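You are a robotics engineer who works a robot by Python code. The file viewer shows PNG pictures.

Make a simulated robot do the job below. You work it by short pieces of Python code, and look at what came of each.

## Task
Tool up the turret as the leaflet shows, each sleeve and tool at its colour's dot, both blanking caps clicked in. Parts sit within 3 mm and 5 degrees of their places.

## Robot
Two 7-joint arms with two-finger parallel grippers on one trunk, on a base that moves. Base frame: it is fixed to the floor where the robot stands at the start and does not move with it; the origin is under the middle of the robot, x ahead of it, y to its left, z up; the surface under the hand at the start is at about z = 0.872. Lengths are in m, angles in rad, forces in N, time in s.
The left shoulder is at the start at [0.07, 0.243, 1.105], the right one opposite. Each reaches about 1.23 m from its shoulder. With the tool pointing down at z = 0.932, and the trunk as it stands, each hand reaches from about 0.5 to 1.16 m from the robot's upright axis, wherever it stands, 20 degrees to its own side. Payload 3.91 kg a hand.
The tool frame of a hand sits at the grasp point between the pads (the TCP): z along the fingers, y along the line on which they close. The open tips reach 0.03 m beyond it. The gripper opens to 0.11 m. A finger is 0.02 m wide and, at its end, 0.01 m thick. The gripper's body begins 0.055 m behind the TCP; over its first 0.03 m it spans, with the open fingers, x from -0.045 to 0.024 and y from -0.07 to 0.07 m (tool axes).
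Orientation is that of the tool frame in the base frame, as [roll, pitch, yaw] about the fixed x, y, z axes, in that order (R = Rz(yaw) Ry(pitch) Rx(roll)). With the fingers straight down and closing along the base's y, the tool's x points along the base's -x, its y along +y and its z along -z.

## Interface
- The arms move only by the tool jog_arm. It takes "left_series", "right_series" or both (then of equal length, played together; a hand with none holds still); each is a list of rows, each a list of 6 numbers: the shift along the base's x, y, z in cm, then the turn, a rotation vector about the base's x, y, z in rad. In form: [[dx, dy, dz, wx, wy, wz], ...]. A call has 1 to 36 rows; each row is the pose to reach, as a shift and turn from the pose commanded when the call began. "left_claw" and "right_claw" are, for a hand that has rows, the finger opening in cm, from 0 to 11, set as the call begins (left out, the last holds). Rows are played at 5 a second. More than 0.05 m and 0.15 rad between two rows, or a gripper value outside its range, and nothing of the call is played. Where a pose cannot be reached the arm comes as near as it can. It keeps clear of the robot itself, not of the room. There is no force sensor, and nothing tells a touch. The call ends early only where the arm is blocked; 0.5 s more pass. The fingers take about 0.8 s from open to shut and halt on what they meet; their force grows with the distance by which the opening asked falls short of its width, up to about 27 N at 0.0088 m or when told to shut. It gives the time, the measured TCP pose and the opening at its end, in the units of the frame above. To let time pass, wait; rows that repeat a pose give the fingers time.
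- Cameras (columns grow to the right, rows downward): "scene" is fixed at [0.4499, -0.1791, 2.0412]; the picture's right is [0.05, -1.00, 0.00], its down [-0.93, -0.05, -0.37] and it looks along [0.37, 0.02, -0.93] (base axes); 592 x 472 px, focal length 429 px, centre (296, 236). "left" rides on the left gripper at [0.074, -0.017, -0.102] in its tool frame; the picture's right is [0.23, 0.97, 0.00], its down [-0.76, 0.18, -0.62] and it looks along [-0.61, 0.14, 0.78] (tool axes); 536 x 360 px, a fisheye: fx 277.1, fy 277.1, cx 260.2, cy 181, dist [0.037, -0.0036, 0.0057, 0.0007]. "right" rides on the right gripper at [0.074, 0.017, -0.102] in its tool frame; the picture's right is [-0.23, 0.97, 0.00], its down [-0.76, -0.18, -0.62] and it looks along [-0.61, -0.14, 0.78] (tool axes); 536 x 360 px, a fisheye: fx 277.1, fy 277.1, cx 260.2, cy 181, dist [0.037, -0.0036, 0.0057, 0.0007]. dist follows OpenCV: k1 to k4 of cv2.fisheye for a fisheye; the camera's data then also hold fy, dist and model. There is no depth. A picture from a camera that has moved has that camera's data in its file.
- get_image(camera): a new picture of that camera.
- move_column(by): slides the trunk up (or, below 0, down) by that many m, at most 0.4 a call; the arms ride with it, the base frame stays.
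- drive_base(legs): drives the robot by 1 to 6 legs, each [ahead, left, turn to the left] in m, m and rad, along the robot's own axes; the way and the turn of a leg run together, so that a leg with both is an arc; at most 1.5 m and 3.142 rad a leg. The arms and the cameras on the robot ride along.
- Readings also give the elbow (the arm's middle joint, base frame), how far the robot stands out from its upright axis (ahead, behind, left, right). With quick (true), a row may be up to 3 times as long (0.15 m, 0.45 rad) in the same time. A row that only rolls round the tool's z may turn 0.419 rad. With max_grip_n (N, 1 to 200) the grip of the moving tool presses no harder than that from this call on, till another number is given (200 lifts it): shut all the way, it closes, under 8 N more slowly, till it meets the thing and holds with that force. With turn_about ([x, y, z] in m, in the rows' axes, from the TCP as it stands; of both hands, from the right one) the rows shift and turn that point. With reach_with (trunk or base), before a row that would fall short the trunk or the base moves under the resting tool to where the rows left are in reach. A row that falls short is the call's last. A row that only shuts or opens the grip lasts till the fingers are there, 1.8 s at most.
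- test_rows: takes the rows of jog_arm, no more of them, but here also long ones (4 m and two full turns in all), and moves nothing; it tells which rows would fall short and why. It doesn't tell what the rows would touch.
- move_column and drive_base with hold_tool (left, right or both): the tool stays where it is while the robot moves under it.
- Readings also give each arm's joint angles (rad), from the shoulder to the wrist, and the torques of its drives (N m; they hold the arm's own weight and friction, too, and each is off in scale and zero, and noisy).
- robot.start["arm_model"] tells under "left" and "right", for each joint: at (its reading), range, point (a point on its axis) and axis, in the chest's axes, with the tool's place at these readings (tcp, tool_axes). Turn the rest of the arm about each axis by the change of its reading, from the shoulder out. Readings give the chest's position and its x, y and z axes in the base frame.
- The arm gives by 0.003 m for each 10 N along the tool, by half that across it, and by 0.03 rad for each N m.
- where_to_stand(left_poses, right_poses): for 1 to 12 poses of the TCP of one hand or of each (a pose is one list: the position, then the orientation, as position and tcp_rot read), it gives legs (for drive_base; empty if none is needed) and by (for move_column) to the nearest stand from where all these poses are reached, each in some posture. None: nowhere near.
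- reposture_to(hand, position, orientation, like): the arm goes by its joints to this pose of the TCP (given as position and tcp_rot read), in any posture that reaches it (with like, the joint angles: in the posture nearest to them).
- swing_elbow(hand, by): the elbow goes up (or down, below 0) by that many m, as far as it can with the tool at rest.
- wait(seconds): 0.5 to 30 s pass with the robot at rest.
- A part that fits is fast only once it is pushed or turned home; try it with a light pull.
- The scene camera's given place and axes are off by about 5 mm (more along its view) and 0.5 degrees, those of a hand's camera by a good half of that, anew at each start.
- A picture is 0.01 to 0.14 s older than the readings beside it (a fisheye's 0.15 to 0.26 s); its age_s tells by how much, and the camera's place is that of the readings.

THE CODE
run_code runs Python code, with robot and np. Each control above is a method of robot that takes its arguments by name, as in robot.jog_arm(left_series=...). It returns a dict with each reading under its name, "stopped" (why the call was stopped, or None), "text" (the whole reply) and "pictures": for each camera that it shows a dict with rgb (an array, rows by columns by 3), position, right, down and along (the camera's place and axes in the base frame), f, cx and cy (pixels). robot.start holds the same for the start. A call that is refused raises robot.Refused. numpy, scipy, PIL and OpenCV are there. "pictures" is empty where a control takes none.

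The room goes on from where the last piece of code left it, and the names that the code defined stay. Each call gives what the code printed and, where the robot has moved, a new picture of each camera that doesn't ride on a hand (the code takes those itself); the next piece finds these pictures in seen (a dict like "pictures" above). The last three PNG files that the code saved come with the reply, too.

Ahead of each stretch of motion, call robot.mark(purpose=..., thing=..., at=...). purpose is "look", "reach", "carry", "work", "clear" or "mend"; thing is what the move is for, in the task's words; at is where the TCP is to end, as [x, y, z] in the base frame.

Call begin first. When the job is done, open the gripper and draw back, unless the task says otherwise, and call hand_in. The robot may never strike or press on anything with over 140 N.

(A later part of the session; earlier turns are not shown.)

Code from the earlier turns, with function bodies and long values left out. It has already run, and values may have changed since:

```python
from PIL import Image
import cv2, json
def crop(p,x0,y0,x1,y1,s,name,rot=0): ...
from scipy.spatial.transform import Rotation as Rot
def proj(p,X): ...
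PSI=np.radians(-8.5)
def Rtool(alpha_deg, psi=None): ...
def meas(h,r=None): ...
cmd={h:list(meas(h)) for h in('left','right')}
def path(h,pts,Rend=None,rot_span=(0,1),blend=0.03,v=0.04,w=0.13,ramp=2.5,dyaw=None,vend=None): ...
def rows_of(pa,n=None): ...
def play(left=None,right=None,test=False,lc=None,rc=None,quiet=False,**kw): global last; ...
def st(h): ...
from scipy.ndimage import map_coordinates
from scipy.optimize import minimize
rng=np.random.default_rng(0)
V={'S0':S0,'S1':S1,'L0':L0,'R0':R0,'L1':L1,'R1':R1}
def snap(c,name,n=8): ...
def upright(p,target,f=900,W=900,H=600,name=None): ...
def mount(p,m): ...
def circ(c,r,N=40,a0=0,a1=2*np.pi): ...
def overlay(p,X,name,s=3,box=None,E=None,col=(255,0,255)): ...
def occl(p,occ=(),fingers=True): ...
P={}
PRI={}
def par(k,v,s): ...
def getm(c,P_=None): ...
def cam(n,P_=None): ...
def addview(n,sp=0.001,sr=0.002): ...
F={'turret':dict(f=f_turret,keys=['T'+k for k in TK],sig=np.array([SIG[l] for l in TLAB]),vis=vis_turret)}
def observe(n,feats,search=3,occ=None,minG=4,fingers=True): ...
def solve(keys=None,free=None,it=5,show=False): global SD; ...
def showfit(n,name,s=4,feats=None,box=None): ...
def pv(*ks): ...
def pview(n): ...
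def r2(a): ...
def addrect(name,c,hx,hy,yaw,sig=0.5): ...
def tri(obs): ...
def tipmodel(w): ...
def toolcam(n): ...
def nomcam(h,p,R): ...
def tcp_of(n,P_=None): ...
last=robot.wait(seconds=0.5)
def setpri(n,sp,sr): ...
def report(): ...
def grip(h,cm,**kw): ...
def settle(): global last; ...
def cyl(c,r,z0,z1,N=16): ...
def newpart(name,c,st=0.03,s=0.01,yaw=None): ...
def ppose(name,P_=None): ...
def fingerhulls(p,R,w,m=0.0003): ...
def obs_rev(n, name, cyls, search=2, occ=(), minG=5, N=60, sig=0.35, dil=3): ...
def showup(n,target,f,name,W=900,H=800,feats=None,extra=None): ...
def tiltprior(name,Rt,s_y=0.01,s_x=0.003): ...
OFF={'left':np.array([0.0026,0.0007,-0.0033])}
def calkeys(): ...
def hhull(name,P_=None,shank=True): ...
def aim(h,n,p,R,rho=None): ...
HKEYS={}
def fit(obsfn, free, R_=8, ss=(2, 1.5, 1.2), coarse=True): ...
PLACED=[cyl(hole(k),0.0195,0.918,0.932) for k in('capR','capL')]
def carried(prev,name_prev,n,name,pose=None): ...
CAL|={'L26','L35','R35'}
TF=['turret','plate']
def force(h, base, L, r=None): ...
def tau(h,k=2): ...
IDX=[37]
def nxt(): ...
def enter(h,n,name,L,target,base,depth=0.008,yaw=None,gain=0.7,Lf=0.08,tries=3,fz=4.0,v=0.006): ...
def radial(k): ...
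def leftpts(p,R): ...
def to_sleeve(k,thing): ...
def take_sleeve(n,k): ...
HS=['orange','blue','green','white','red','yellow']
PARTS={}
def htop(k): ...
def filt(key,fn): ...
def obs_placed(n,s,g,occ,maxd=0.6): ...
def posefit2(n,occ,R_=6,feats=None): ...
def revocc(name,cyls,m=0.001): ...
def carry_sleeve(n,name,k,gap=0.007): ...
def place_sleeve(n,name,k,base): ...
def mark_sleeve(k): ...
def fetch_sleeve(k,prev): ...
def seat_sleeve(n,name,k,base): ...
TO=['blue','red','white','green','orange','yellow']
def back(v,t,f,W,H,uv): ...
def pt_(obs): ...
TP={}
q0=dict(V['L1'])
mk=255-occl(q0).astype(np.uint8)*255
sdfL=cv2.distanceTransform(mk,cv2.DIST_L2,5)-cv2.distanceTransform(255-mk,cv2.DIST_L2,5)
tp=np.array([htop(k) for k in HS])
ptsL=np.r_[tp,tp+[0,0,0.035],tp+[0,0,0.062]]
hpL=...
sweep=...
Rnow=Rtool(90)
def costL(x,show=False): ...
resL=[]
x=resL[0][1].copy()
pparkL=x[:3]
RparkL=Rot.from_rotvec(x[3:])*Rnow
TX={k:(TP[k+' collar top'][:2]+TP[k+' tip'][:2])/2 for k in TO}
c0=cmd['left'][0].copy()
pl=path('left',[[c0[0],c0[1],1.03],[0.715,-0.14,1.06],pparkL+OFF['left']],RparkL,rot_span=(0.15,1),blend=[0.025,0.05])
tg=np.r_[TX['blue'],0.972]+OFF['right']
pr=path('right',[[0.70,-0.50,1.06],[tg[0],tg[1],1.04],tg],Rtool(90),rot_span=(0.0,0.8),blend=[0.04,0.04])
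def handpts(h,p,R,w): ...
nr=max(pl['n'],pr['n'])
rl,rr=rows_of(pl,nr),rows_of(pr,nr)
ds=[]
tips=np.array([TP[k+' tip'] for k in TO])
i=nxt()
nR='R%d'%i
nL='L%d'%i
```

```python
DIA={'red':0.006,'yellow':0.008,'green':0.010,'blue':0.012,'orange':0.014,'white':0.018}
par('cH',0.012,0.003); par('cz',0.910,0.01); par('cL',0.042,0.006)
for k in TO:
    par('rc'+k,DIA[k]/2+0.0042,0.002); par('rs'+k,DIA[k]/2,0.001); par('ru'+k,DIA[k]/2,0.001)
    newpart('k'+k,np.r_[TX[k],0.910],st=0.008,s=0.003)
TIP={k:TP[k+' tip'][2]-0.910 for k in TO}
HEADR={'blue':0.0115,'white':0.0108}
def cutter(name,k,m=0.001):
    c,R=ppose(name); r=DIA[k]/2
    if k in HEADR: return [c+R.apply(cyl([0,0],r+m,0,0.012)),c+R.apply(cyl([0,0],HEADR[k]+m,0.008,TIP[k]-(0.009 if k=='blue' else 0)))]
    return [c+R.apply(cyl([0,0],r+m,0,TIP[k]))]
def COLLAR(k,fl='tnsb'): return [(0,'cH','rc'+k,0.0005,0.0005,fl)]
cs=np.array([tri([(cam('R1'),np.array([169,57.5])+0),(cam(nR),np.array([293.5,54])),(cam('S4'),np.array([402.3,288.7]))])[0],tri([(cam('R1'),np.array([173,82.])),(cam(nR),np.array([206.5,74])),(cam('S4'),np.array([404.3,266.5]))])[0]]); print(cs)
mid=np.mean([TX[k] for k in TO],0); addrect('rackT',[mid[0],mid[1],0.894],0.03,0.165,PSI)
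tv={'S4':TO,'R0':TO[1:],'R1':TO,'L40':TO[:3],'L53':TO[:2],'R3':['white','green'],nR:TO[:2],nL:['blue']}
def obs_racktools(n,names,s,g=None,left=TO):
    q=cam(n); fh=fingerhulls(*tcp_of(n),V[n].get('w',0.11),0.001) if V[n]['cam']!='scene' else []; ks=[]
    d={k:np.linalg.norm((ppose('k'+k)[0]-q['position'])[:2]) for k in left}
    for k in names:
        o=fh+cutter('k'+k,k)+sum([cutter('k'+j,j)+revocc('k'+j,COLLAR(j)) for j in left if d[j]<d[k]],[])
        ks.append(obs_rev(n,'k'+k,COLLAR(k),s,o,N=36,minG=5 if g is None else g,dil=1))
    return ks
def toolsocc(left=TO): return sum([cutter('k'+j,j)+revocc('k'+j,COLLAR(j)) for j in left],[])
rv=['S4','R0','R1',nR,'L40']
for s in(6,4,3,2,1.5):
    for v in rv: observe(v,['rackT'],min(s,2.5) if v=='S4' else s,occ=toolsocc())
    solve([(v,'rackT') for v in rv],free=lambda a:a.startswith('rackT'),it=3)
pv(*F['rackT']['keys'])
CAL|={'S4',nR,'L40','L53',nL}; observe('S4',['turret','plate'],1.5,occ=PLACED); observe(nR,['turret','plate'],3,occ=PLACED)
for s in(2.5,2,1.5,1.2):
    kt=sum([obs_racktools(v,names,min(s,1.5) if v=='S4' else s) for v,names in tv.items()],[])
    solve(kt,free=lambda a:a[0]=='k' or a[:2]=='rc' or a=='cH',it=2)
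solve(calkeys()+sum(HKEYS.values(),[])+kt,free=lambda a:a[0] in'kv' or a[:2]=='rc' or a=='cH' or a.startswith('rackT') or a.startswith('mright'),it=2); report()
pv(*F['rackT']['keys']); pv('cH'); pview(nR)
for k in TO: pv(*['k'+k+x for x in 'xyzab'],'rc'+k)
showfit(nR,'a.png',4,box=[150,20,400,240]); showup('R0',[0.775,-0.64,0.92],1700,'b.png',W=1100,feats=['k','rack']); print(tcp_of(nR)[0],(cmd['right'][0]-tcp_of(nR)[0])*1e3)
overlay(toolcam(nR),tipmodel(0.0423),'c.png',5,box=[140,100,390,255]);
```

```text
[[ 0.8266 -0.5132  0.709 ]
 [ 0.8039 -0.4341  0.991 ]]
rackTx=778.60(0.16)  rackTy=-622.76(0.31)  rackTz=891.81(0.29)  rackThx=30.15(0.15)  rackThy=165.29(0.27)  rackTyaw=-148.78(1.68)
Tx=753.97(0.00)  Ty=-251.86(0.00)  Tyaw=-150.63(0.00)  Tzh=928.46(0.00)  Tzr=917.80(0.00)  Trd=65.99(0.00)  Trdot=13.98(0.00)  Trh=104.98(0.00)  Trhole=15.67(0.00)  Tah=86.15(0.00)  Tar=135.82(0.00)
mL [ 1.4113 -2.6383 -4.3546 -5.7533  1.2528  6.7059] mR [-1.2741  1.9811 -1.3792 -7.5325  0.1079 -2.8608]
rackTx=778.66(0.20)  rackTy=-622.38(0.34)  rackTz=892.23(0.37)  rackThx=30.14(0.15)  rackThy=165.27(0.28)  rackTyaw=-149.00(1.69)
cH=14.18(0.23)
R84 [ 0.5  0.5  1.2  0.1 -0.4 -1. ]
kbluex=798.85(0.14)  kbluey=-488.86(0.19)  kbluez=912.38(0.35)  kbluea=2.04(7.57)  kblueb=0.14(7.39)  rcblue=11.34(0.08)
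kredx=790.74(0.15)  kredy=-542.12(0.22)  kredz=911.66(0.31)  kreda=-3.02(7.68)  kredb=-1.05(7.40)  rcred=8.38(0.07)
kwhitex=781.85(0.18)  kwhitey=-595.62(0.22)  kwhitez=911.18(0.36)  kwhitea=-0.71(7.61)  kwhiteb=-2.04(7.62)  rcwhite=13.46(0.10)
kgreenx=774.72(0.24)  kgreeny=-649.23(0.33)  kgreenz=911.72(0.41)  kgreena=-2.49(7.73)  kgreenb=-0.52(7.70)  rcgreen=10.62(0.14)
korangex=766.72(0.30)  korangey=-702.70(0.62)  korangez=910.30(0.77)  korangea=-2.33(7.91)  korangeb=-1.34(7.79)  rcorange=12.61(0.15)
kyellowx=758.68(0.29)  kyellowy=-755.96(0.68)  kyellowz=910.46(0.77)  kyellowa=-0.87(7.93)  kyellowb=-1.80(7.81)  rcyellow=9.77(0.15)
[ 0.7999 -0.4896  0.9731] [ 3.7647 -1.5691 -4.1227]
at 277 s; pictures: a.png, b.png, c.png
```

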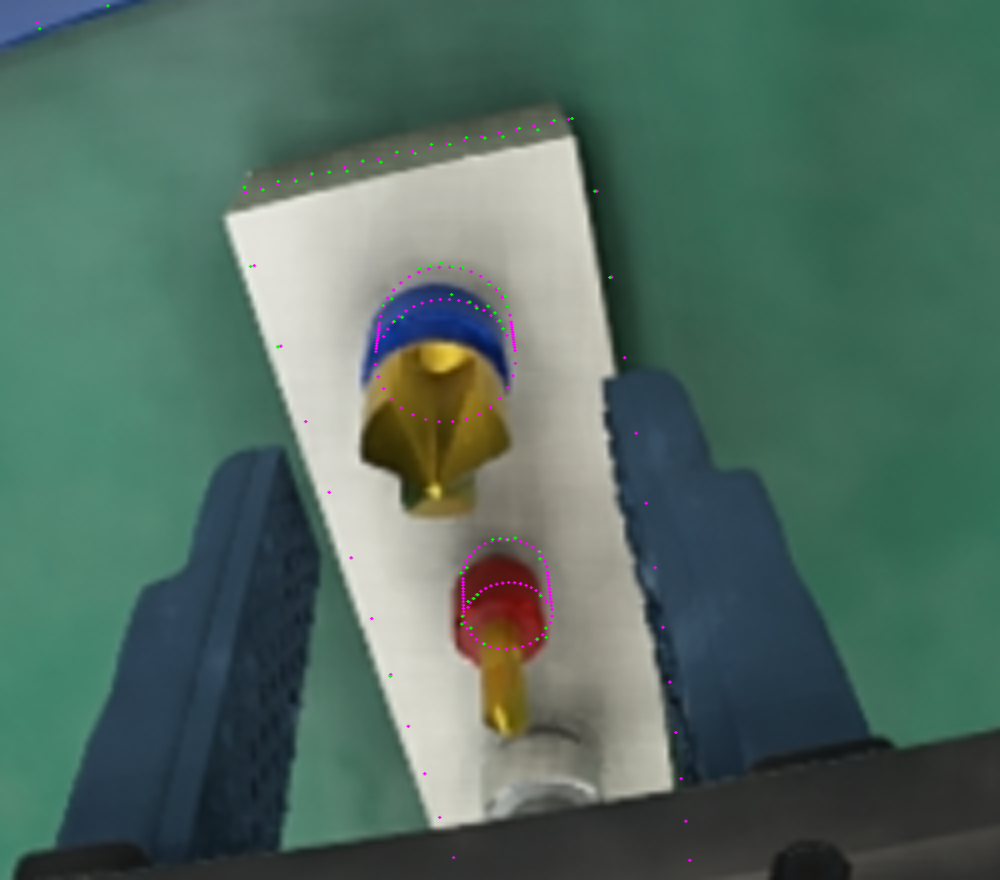

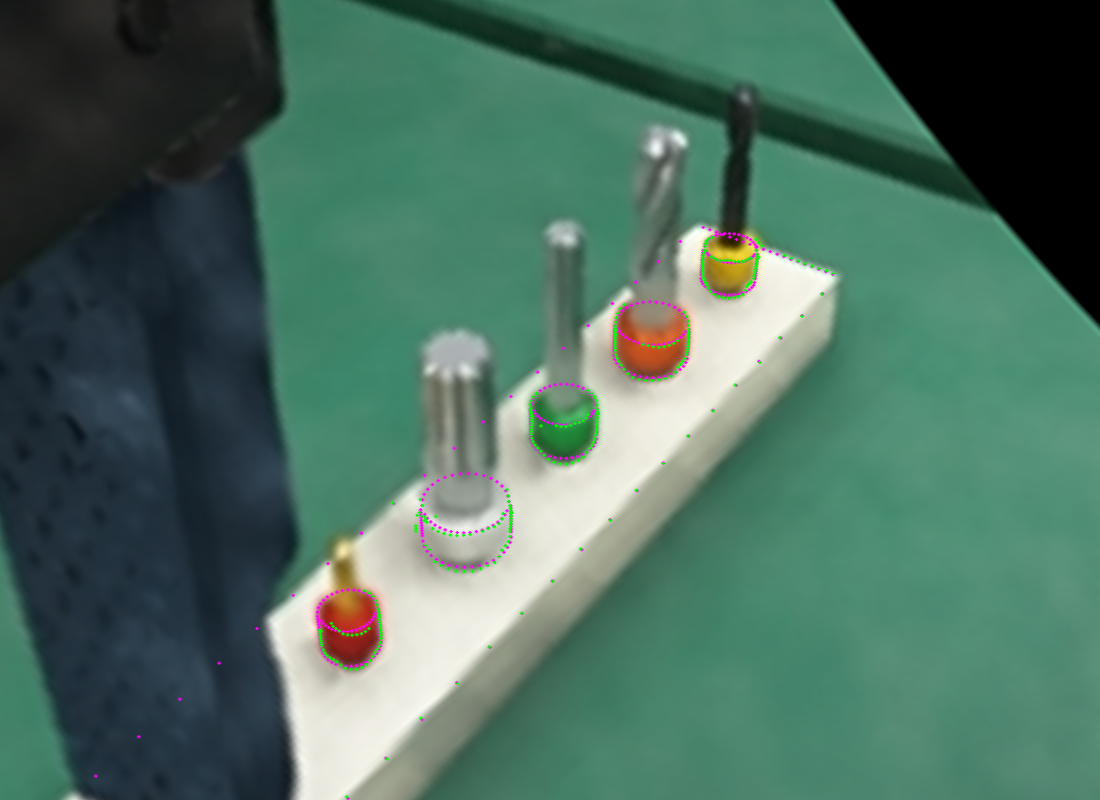

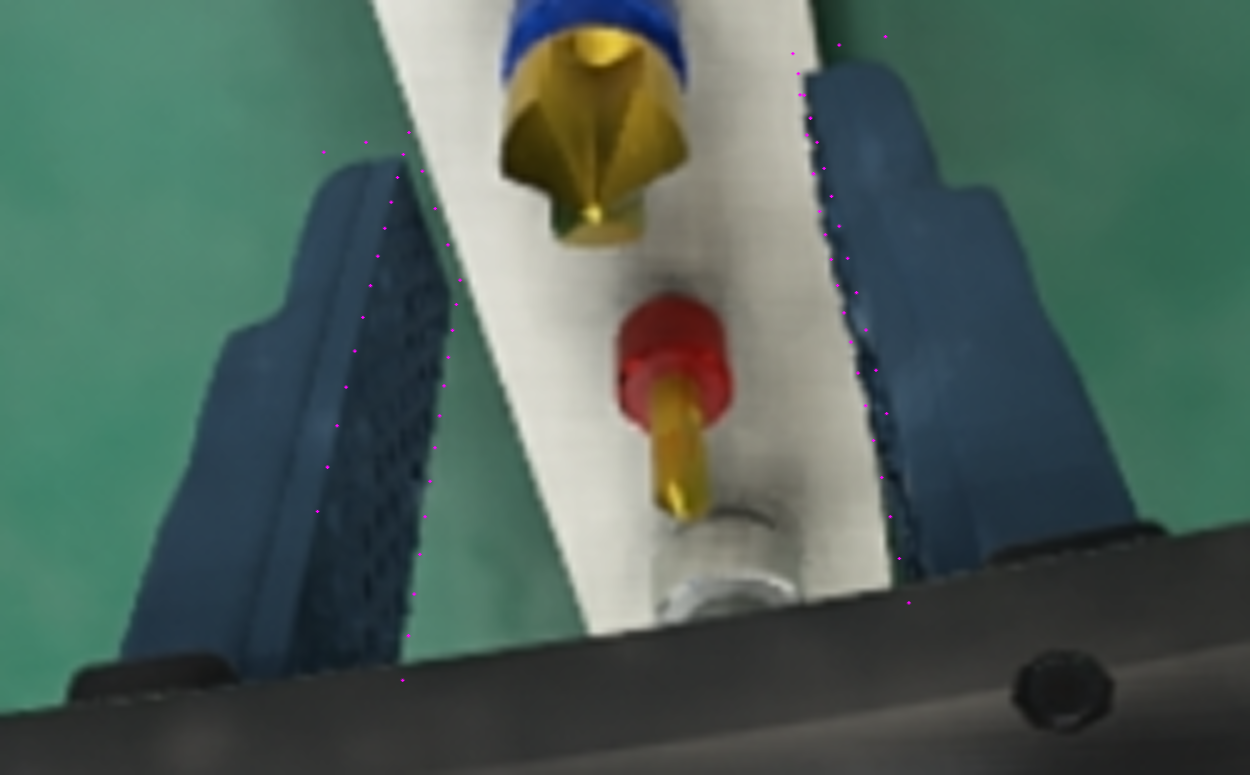

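```python
setpri(nR,0.003,0.003)
for j in range(6): P[f'v{nR}_{j}']=0
def ob(s,g):
    observe(nR,['rackT','plate','turret'],s,occ=toolsocc()+PLACED,minG=6 if g is None else g)
    return [(nR,'rackT'),(nR,'plate'),(nR,'turret')]+obs_racktools(nR,['blue','red'],s,g)
print(fit(ob,lambda a:a.startswith(f'v{nR}_'),R_=9,ss=(3,2,1.5))[1:]); pview(nR)
setpri(nR,0.0008,0.0012)
def allkeys(): return list(dict.fromkeys(calkeys()+sum(HKEYS.values(),[])))
for s in(2,1.5):
    for v in rv: observe(v,['rackT'],s,occ=toolsocc())
    ob(s,None); HKEYS['tools']=sum([obs_racktools(v,names,min(s,1.5)) for v,names in tv.items()],[])
    solve(allkeys(),free=lambda a:a[0] in'kv' or a[:2]=='rc' or a=='cH' or a.startswith('rackT') or a.startswith('mright'),it=2)
print('mR',getm('right')*1e3); pv(*F['rackT']['keys']); pv('cH')
for v in('R0','R1','R3','R5','R35',nR): pview(v)
for k in TO: pv(*['k'+k+x for x in 'xyzab'],'rc'+k)
showfit(nR,'a.png',3,box=[0,0,400,240]); print(tcp_of(nR)[0],(cmd['right'][0]-tcp_of(nR)[0])*1e3)
a=overlay(toolcam(nR),tipmodel(0.0423),None,4,box=[140,100,390,235]); b=overlay(toolcam('L64'),tipmodel(V['L64']['w']),None,4,box=[131,100,381,235])
Image.fromarray(np.vstack([a,b[:,::-1]])).save('c.png')
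```

```text
(175, 0.34)
R84 [ 2.8  2.5 -1.5 -1.4 -0.6 -0.7]
mR [-0.9777  1.1897 -1.3163 -7.8453  0.1615 -2.7627]
rackTx=778.60(0.20)  rackTy=-622.59(0.32)  rackTz=892.16(0.35)  rackThx=30.03(0.14)  rackThy=165.15(0.27)  rackTyaw=-149.38(1.65)
cH=14.12(0.21)
R0 [ 0.2  0.5  0.7 -0.1 -0.7 -0.3]
R1 [-0.4  1.1  1.8  1.6 -0.4 -0.8]
R3 [ 0.9 -0.8 -0.7 -1.3 -0.5 -1. ]
R5 [ 1.9  0.5 -0.1 -0.1 -0.8 -0.4]
R35 [ 0.3  0.2  0.4 -0.3 -1.9  1.6]
R84 [ 2.1  1.8 -0.9  0.2 -1.1 -0.8]
kbluex=798.79(0.14)  kbluey=-488.72(0.18)  kbluez=912.61(0.33)  kbluea=3.76(7.45)  kblueb=-0.18(7.22)  rcblue=11.43(0.06)
kredx=790.66(0.14)  kredy=-541.97(0.21)  kredz=911.92(0.29)  kreda=-2.91(7.54)  kredb=0.15(7.02)  rcred=8.51(0.05)
kwhitex=781.97(0.18)  kwhitey=-595.97(0.22)  kwhitez=910.85(0.34)  kwhitea=-1.92(7.59)  kwhiteb=-0.79(7.56)  rcwhite=13.34(0.10)
kgreenx=774.72(0.24)  kgreeny=-649.30(0.32)  kgreenz=911.62(0.40)  kgreena=-2.24(7.73)  kgreenb=-0.56(7.70)  rcgreen=10.62(0.14)
korangex=766.68(0.30)  korangey=-702.63(0.62)  korangez=910.32(0.76)  korangea=-2.38(7.91)  korangeb=-1.51(7.78)  rcorange=12.62(0.15)
kyellowx=758.65(0.30)  kyellowy=-755.85(0.69)  kyellowz=910.61(0.75)  kyellowa=-1.12(7.92)  kyellowb=-1.77(7.81)  rcyellow=9.81(0.15)
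[ 0.8016 -0.4883  0.971 ] [ 2.028  -2.8544 -2.038 ]
at 277 s; pictures: a.png, c.png
```

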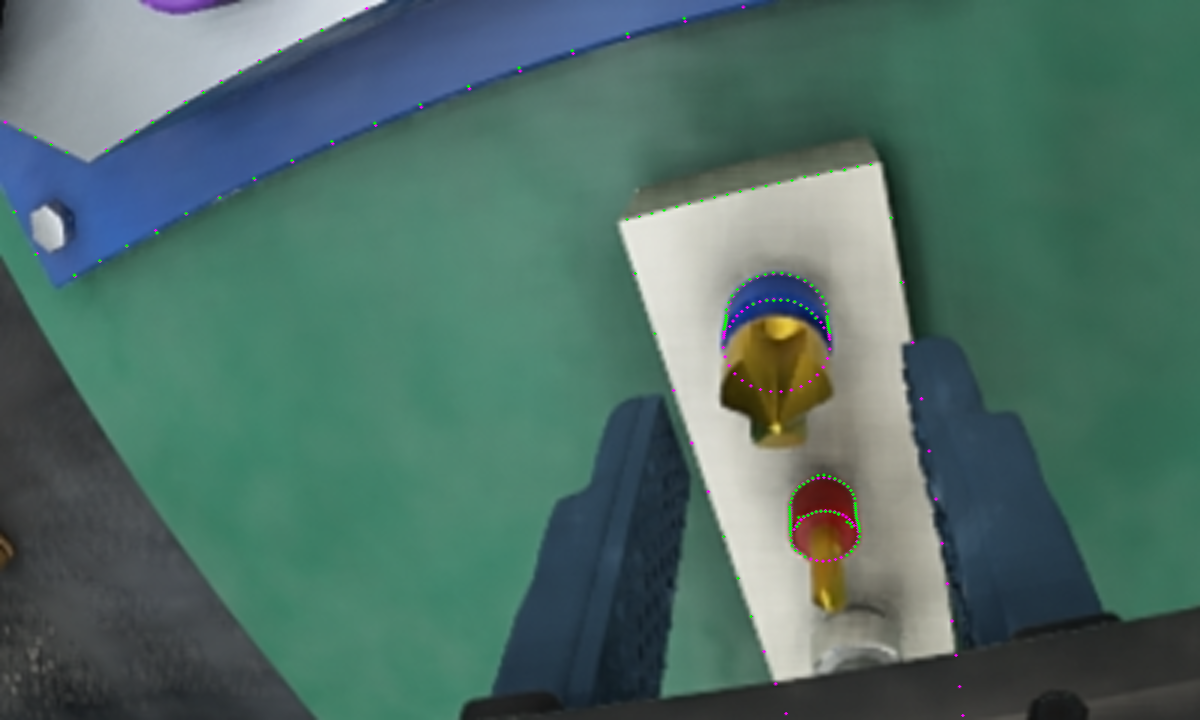

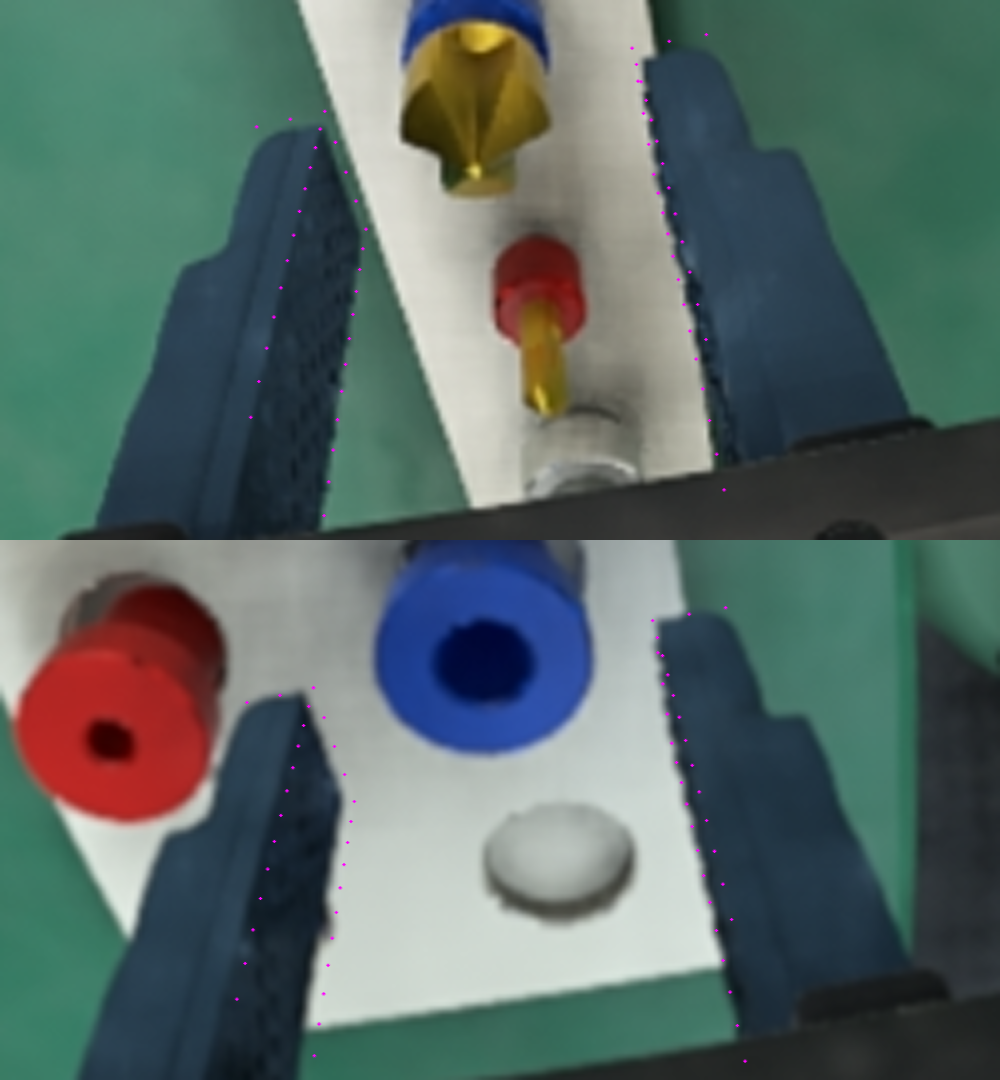

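```python
FIX={'left':np.zeros(6),'right':np.array([-0.0004,-0.0014,0,0,0,0])}
def camtool(h): return mount(nomcam(h,np.zeros(3),Rot.identity()),FIX[h])
pt,Rt=tcp_of(nR); e=cmd['right'][0]-pt; print(pt,e*1e3,(Rt*Rtool(90).inv()).as_rotvec()*1e3)
OFF['right']=np.array([0.0027,-0.0014,-0.0028]); print('reading-based',(cmd['right'][0]-meas('right')[0])*1e3)
TLEFT=list(TO); CZ=0.9115
GRIPZ={'blue':0.020,'red':0.020,'white':0.020,'green':0.034,'orange':0.035,'yellow':0.034}  # TCP above the collar's top
def take_tool(n,k,rho=0.5):
    c=ppose('k'+k)[0]; g=np.array([c[0],c[1],CZ+GRIPZ[k]]); p,R=aim('right',n,g,Rtool(90),rho); c0=cmd['right'][0]
    play(right=path('right',[[p[0],p[1],c0[2]-0.008],p],R,v=0.014,blend=0.005),quiet=True); b=tau('right'); grip('right',0,quiet=True); print('width',last['right_width'],'force',np.round(force('right',b,0.025),1))
    TLEFT.remove(k); n='R%d'%nxt(); snap('right',n); addview(n,0.002,0.0015); j=TO.index(k)
    def ob(s,g_):
        observe(n,['rackT','plate'],s,occ=toolsocc(TLEFT+[k])+PLACED,minG=6 if g_ is None else g_)
        return [(n,'rackT'),(n,'plate')]+obs_racktools(n,[k],s,g_,TLEFT+[k])
    o=fit(ob,lambda a:a.startswith(f'v{n}_'),R_=7); pt,Rt=tcp_of(n)
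    name='Gt'+k; newpart(name,[c[0],c[1],CZ],st=0.004,s=0.002); PRI[name+'z']=(CZ,0.0003); fh=fingerhulls(pt,Rt,last['right_width'])
    o2=fit(lambda s,g_:[obs_rev(n,name,COLLAR(k),s,fh+cutter(name,k),minG=5 if g_ is None else g_,dil=1)],lambda a:a[:-1]==name,R_=3)
    print(n,o[1:],o2[1:],'cmd-true',np.round((cmd['right'][0]-pt)*1e3,1),'in tool',np.round(Rt.inv().apply(ppose(name)[0]-pt)*1e3,2))
    return n,name
n,name=take_tool(nR,'blue'); showup(n,ppose(name)[0],1800,'a.png',feats=[name,'rack'])
m='L%d'%IDX[0]; snap('left',m); addview(m); posefit2(m,[]); upright(cam(m),ppose(name)[0]+[0,0,0.015],5000,800,700,'b.png');
```

```text
[ 0.8016 -0.4895  0.9719] [ 2.0567 -1.692  -2.9144] [-2.81    0.4819  1.4839]
reading-based [ 1.9715 -1.7862 -0.8076]
width 0.0227 force [ 0.3  0.4 -0.1]
R85 (62, 0.34) (50, 0.14) cmd-true [ 2.9  0.1 -1.6] in tool [ 1.49  0.13 18.78]
at 279 s; pictures: scene, a.png, b.png
```

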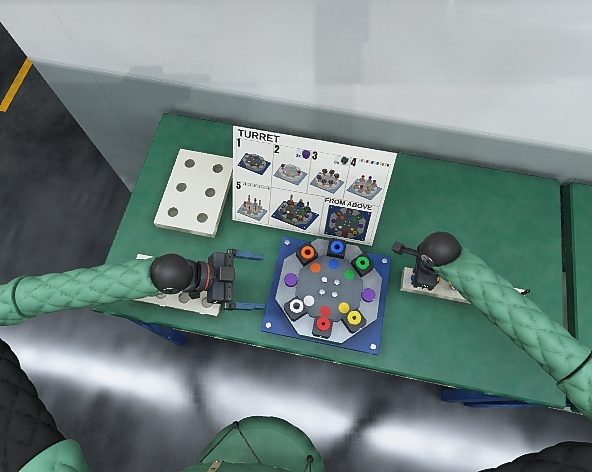

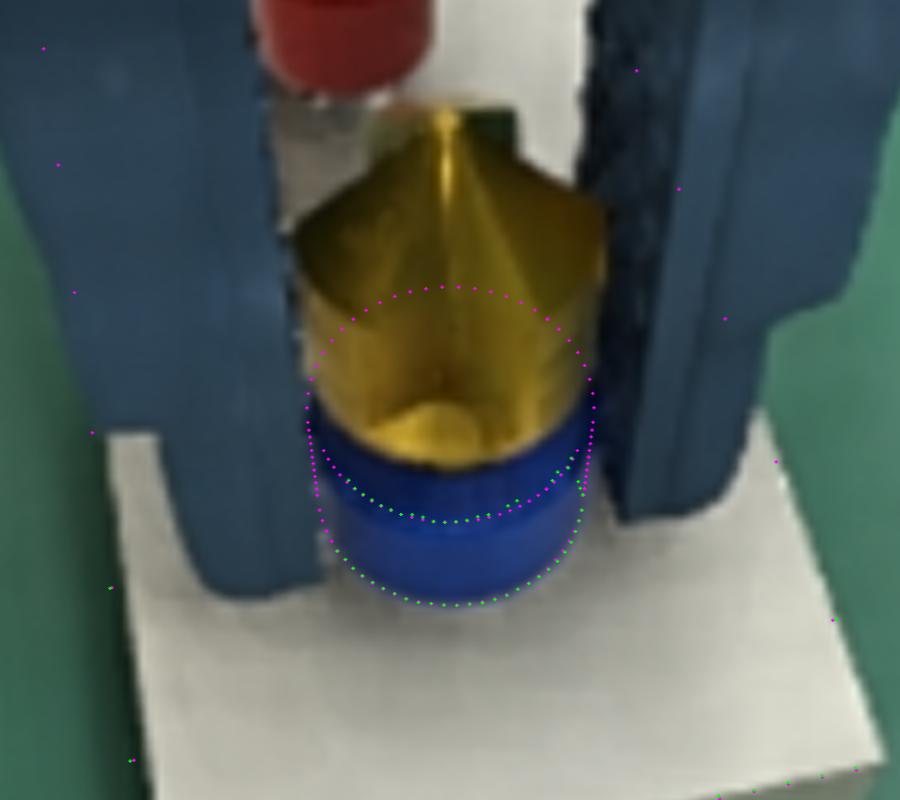

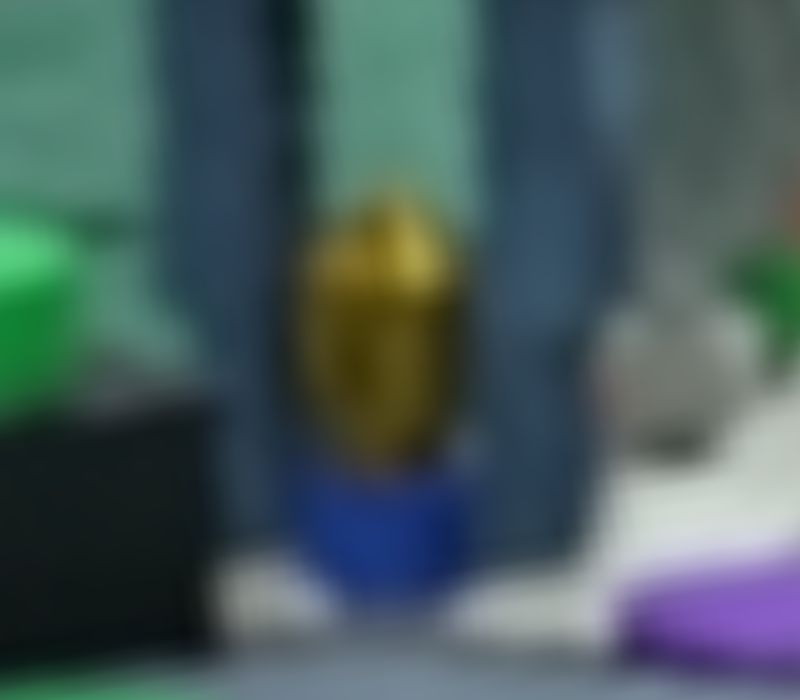

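```python
P['cH']=0.014; P['cL']=0.0445; PRI['cL']=(0.0445,0.004)
for k in HS:
    newpart('u'+k,htop(k)+[0,0,0.0102],st=0.001,s=0.0004); PRI['u'+k+'z']=(P['u'+k+'z'],0.0002)
def stop_(k): return ppose('u'+k)[0]
FLANGE=[(0,'sT','sr',0.0008,0.0003,'tnsb')]; TOOLS={}
def obs_sleeves(n,s,g,occ):
    q=cam(n); fh=fingerhulls(*tcp_of(n),V[n].get('w',0.11),0.001) if V[n]['cam']!='scene' else []; d={k:np.linalg.norm((htop(k)-q['position'])[:2]) for k in HS}; ks=[]
    for k in HS:
        o=list(occ)+fh+[x for j in HS if d[j]<d[k] for x in [hhull('S'+j)]+PARTS[j]]+TOOLS.get(k,[])
        ks.append(obs_rev(n,'u'+k,FLANGE,s,o,minG=6 if g is None else g,sig=0.4))
    return ks
def posefit2(n,occ,R_=6,feats=None):
    feats=feats or TF; V[n]['occ']=list(occ)+PLACED+sum(PARTS.values(),[])
    def ob(s,g):
        observe(n,feats,s,minG=4 if g is None else g); return [(n,k) for k in feats]+obs_placed(n,s,g,occ)+obs_sleeves(n,s,g,occ)
    o=fit(ob,lambda a:a.startswith(f'v{n}_'),R_); V[n]['keys']=o[0]; return o[1:]
def TOOL(k,own=True):
    return [(0,'cH','rc'+k,0.0005,0.0005,'tnsb' if own else 'sb'),('cH','cL','rs'+k,0,0.0008,'sb')]
def carry_tool(n,name,k,gap=0.006,via=()):
    pt,Rt=tcp_of(n); rel=Rt.inv().apply(ppose(name)[0]-pt); Rg=Rtool(90)
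    tgt=stop_(k)+[0,0,P['cL']+gap]-Rg.apply(rel)+OFF['right']; c0=cmd['right'][0].copy(); zc=tgt[2]+0.024-gap
    pts=[[c0[0],c0[1],zc]]+[[v[0],v[1],zc] for v in via]+[[tgt[0],tgt[1],zc],tgt]
    robot.mark(purpose='carry',thing=k+' tool',at=list(stop_(k)+[0,0,0.014+rel[2]]))
    play(right=path('right',pts,Rg,blend=[0.04]+[0.06]*len(via)+[0.015],ramp=3),quiet=True); settle()
def track_tool(prev,name_prev,k,free_extra=(),zs=0.0006,ss=(2.5,2,1.5,1.2),show=True,sy=0.01):
    i=nxt(); n='R%d'%i; m='L%d'%i; name='J%d'%i; target=stop_(k)
    snap('right',n); addview(n,0.002,0.0015); carried(prev,name_prev,n,name); oc=lambda:revocc(name,TOOL(k),0.0005)+cutter(name,k)
    o1=posefit2(n,oc(),R_=7); carried(prev,name_prev,n,name)
    pt,Rt=tcp_of(n); fh=fingerhulls(pt,Rt,last['right_width'])
    zr=(Rt.inv()*ppose(name)[1]).apply([0,0,1]); tiltprior(name,Rt*Rot.from_rotvec([0,np.arctan2(-zr[0],-zr[2]),0]),sy,0.005); PRI[name+'z']=(P[name+'z'],zs)
    snap('left',m); addview(m,0.0012,0.0015); o2=posefit2(m,oc()+fh,4)
    q=cam(m); so=fh+sum([v for k_,v in PARTS.items() if np.linalg.norm((htop(k_)-q['position'])[:2])<np.linalg.norm((target-q['position'])[:2])-0.02],[])
    def ob(s,g):
        cy=TOOL(k); ks=[obs_rev(n,name,cy,s,fh+cutter(name,k,0.0005),dil=1,N=48),obs_rev(m,name,TOOL(k,False),s,so,N=30,dil=1,sig=0.45)]
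        for key in ks: filt(key,lambda X:X[:,2]>target[2]+0.0007)
        return ks
    o3=fit(ob,lambda a:a[:-1]==name or a in free_extra,coarse=False,ss=ss)
    solve([(n,'u'+k+'@'+n),(m,'u'+k+'@'+m)],free=lambda a:a in('u'+k+'x','u'+k+'y'),it=2); target=stop_(k)
    c,R=ppose(name); print(n,o1,o2,o3[1:],'cmd-true',np.round((cmd['right'][0]-pt)*1e3,1),'in tool',np.round(Rt.inv().apply(c-pt)*1e3,2),'sleeve off',np.round((target-htop(k))[:2]*1e3,2))
    print('   collar top',np.round((c-target)*1e3,2),'foot',np.round((c+R.apply([0,0,-P['cL']])-target)*1e3,2),'tilt',np.round([P[name+'a']*1e3,P[name+'b']*1e3],1))
    if show:
        ex=circ(target,DIA[k]/2+0.0005,30)[0]; d=np.linalg.norm(target-q['position'])
        Image.fromarray(np.hstack([showup(n,target+[0,0,0.022],2600,None,700,800,feats=[name,'u'+k],extra=ex),showup(m,target+[0,0,0.022],d*11000,None,700,800,feats=[name,'u'+k],extra=ex)])).save('a.png')
    return n,name
carry_tool(n,name,'blue',gap=0.009); base=tau('right')
n,name=track_tool(n,name,'blue',free_extra=('cL','rsblue'),ss=(4,3,2,1.5,1.2)); pv('cL','rsblue'); showfit(n,'b.png',2,box=[0,0,536,300]);
```

```text
R86 (894, 0.32) (884, 0.4) (155, 0.25) cmd-true [ 0.4 -2.  -2.7] in tool [ 0.94 -0.34 19.57] sleeve off [-0.2  -0.19]
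   collar top [ 1.89  0.31 52.63] foot [1.76 0.08 9.13] tilt [-5.3  3. ]
cL=43.50(0.00)  rsblue=7.13(0.00)
at 283 s; pictures: scene, a.png, b.png
```

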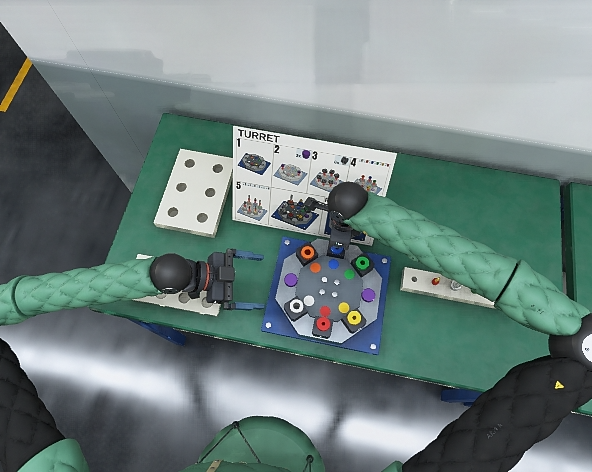

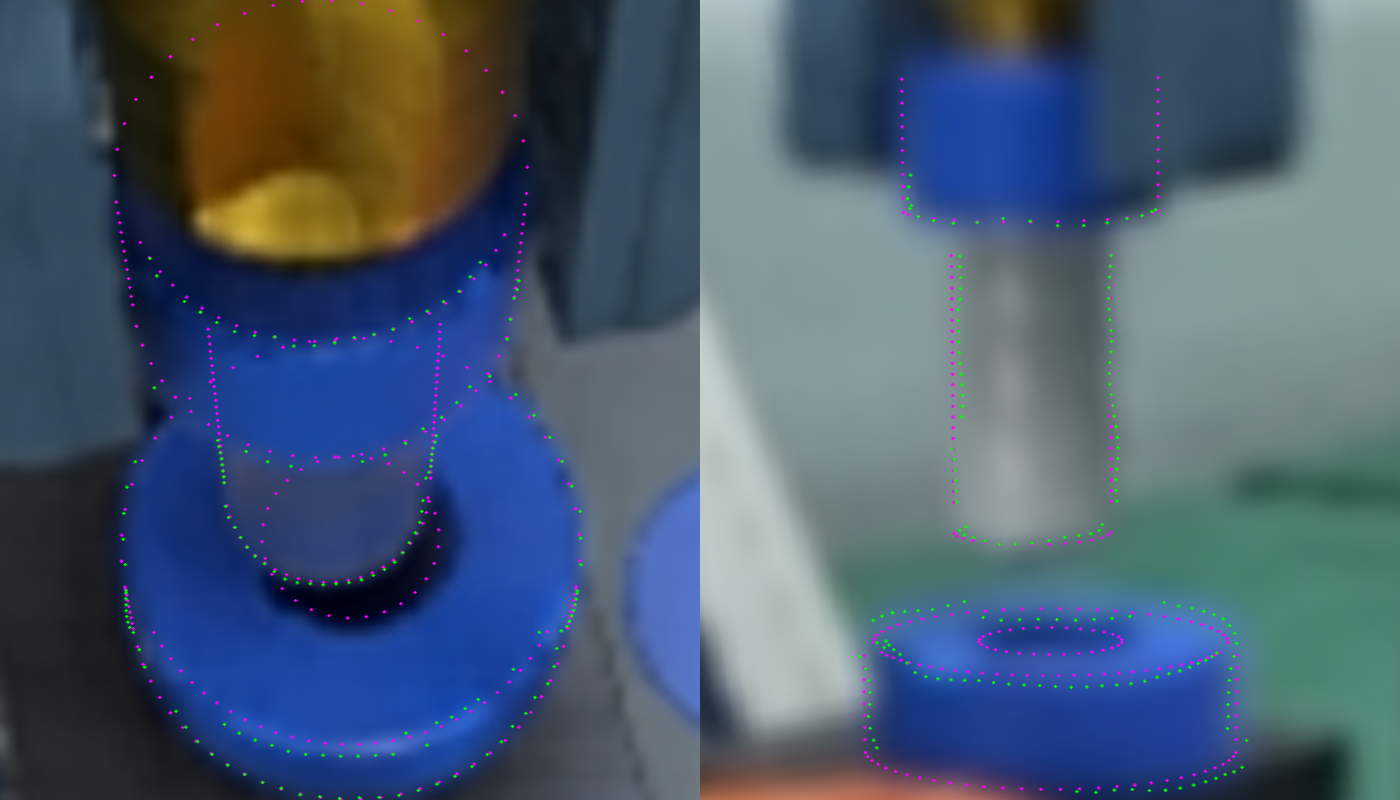

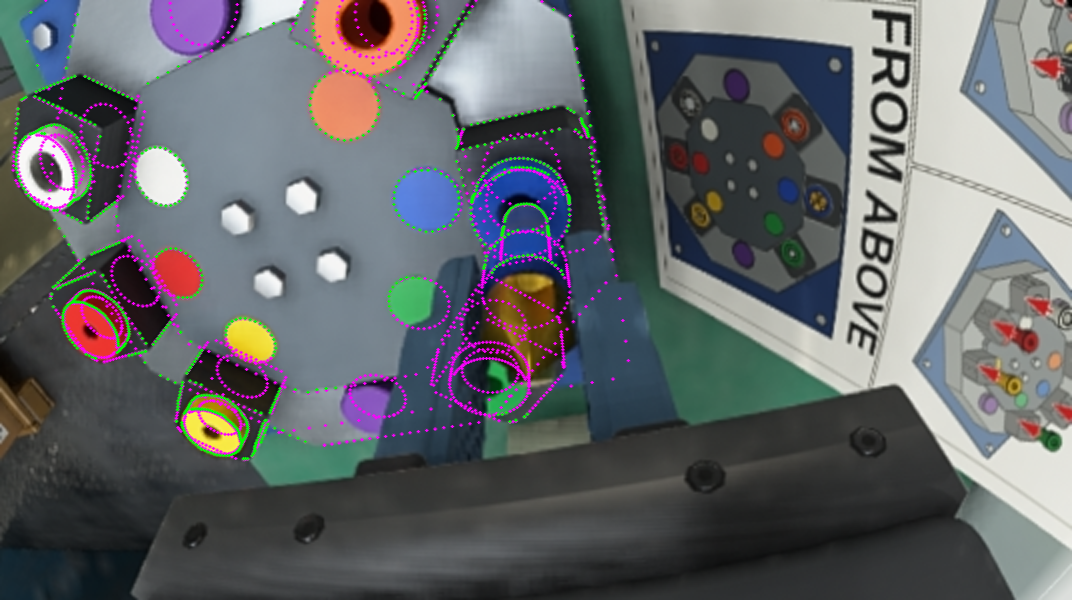

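View a.png

```text
The path a.png is not an absolute path, it should start with `/`. Maybe you meant /a.png?
```

```python
import os
print(os.getcwd(), os.listdir('.')[:50])
im=Image.open('a.png'); im.save('a1.png')
Image.fromarray(seen['scene']['rgb']).resize((1184,944),Image.LANCZOS).save('b.png')
print(TOOLS, HEADR)
```

```text
/workdir/runs/start0 ['now.json', '.link', '.new', 'a.png', '.mark', 'c.png', 'scene.png', '.shown', 'printed.txt', 'left.png', 'pics', 'b.png', 'right.png']
{} {'blue': 0.0115, 'white': 0.0108}
at 283 s; pictures: a1.png, b.png
```

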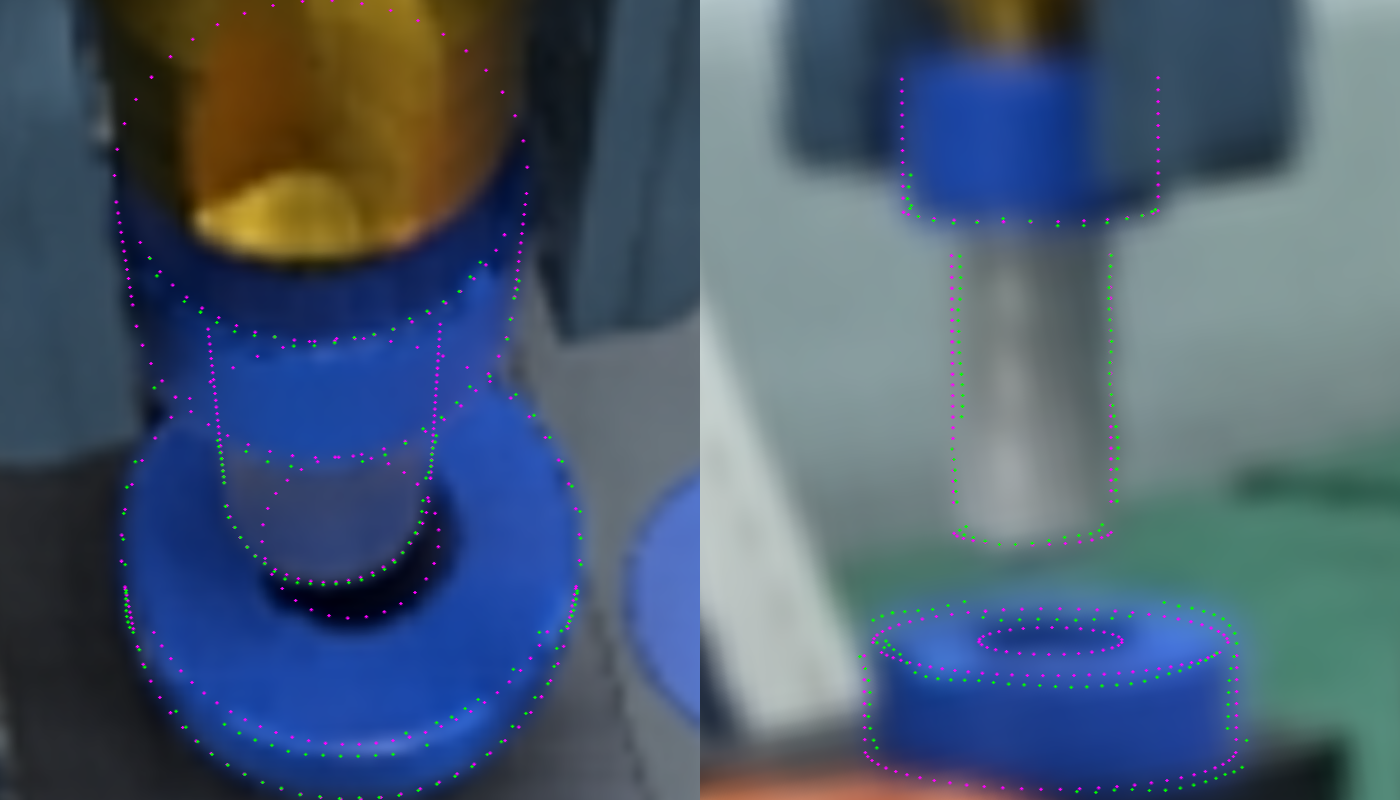

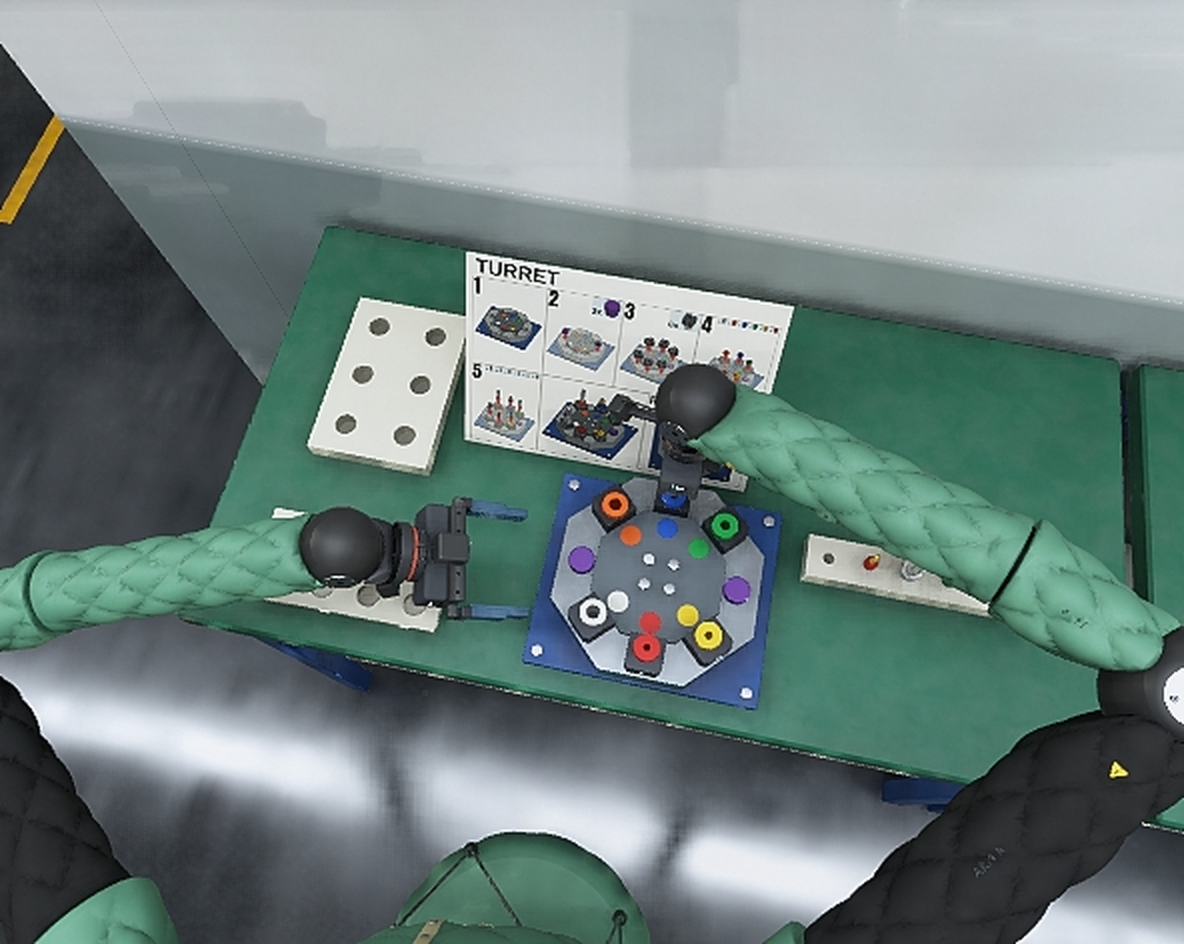

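```python
for k_,r_ in dict(red=.004,yellow=.005,green=.006,orange=.008,white=.009).items(): P['rs'+k_]=r_
print('z lag baseline',(meas('right')[0]-cmd['right'][0]+OFF['right'])*1e3)
k='blue'
robot.mark(purpose='carry',thing='blue tool',at=list(stop_(k)+[0,0,0.014+0.0196]))
ok=enter('right',n,name,P['cL'],stop_(k),base,depth=0.008,Lf=0.0196+P['cL'],gain=0.7); print(ok); st('right')
```

```text
z lag baseline [ 1.0857  0.2666 -1.4861]
enter: force [-1.4  1.2 -0.3] z lag -1.1
True
right t 284.0 pos [ 0.8577 -0.2692  1.0143] err mm [-2.5  1.   0. ] rot mrad [-5.8  2.9 -0. ] w 0.0227 
   q [2.08, 0.843, -2.016, 1.967, -1.288, 1.401, -0.394] tau [63.73, -5.69, 21.94, -8.31, -0.59, 0.05, 0.34] chest z 1.112
at 284 s; pictures: scene
```

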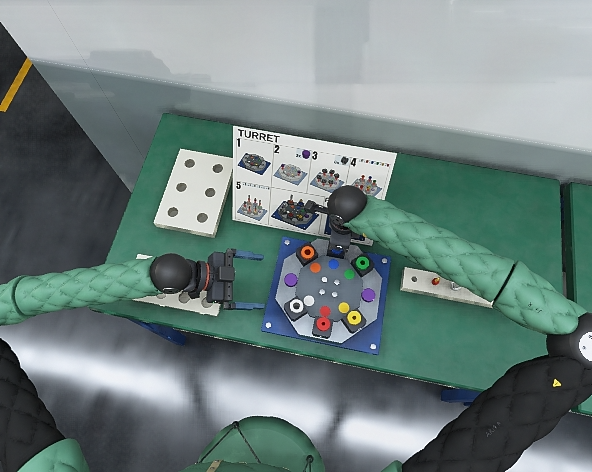

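```python
def slide_tool(k,base,Lf,depth=0.008,over=0.0007):
    f=force('right',base,Lf); d=f[:2]*0.0002 if np.linalg.norm(f[:2])>2 else np.zeros(2); c0=cmd['right'][0].copy()
    dz=P['cL']-P['cH']-depth+over
    play(right=path('right',[c0+[d[0],d[1],-0.005],c0+[d[0],d[1],-dz]],None,v=0.008,blend=0.002),quiet=True)
    print('slid: force',np.round(force('right',base,Lf),1),'lag',np.round((meas('right')[0]-cmd['right'][0]+OFF['right'])*1e3,1))
slide_tool('blue',base,0.05)
n,name=track_tool(n,name,'blue',zs=0.001)
```

```text
slid: force [-1.1  1.   6.7] lag [ 1.  -0.5 -0.6]
R87 (657, 0.33) (801, 0.38) (26, 0.42) cmd-true [ 1.9 -1.4 -4.4] in tool [ 0.61 -0.48 20.43] sleeve off [ 0.07 -0.28]
   collar top [-0.03 -0.34 14.05] foot [ -0.17  -0.56 -29.45] tilt [-5.1  3.2]
at 286 s; pictures: scene, a.png
```

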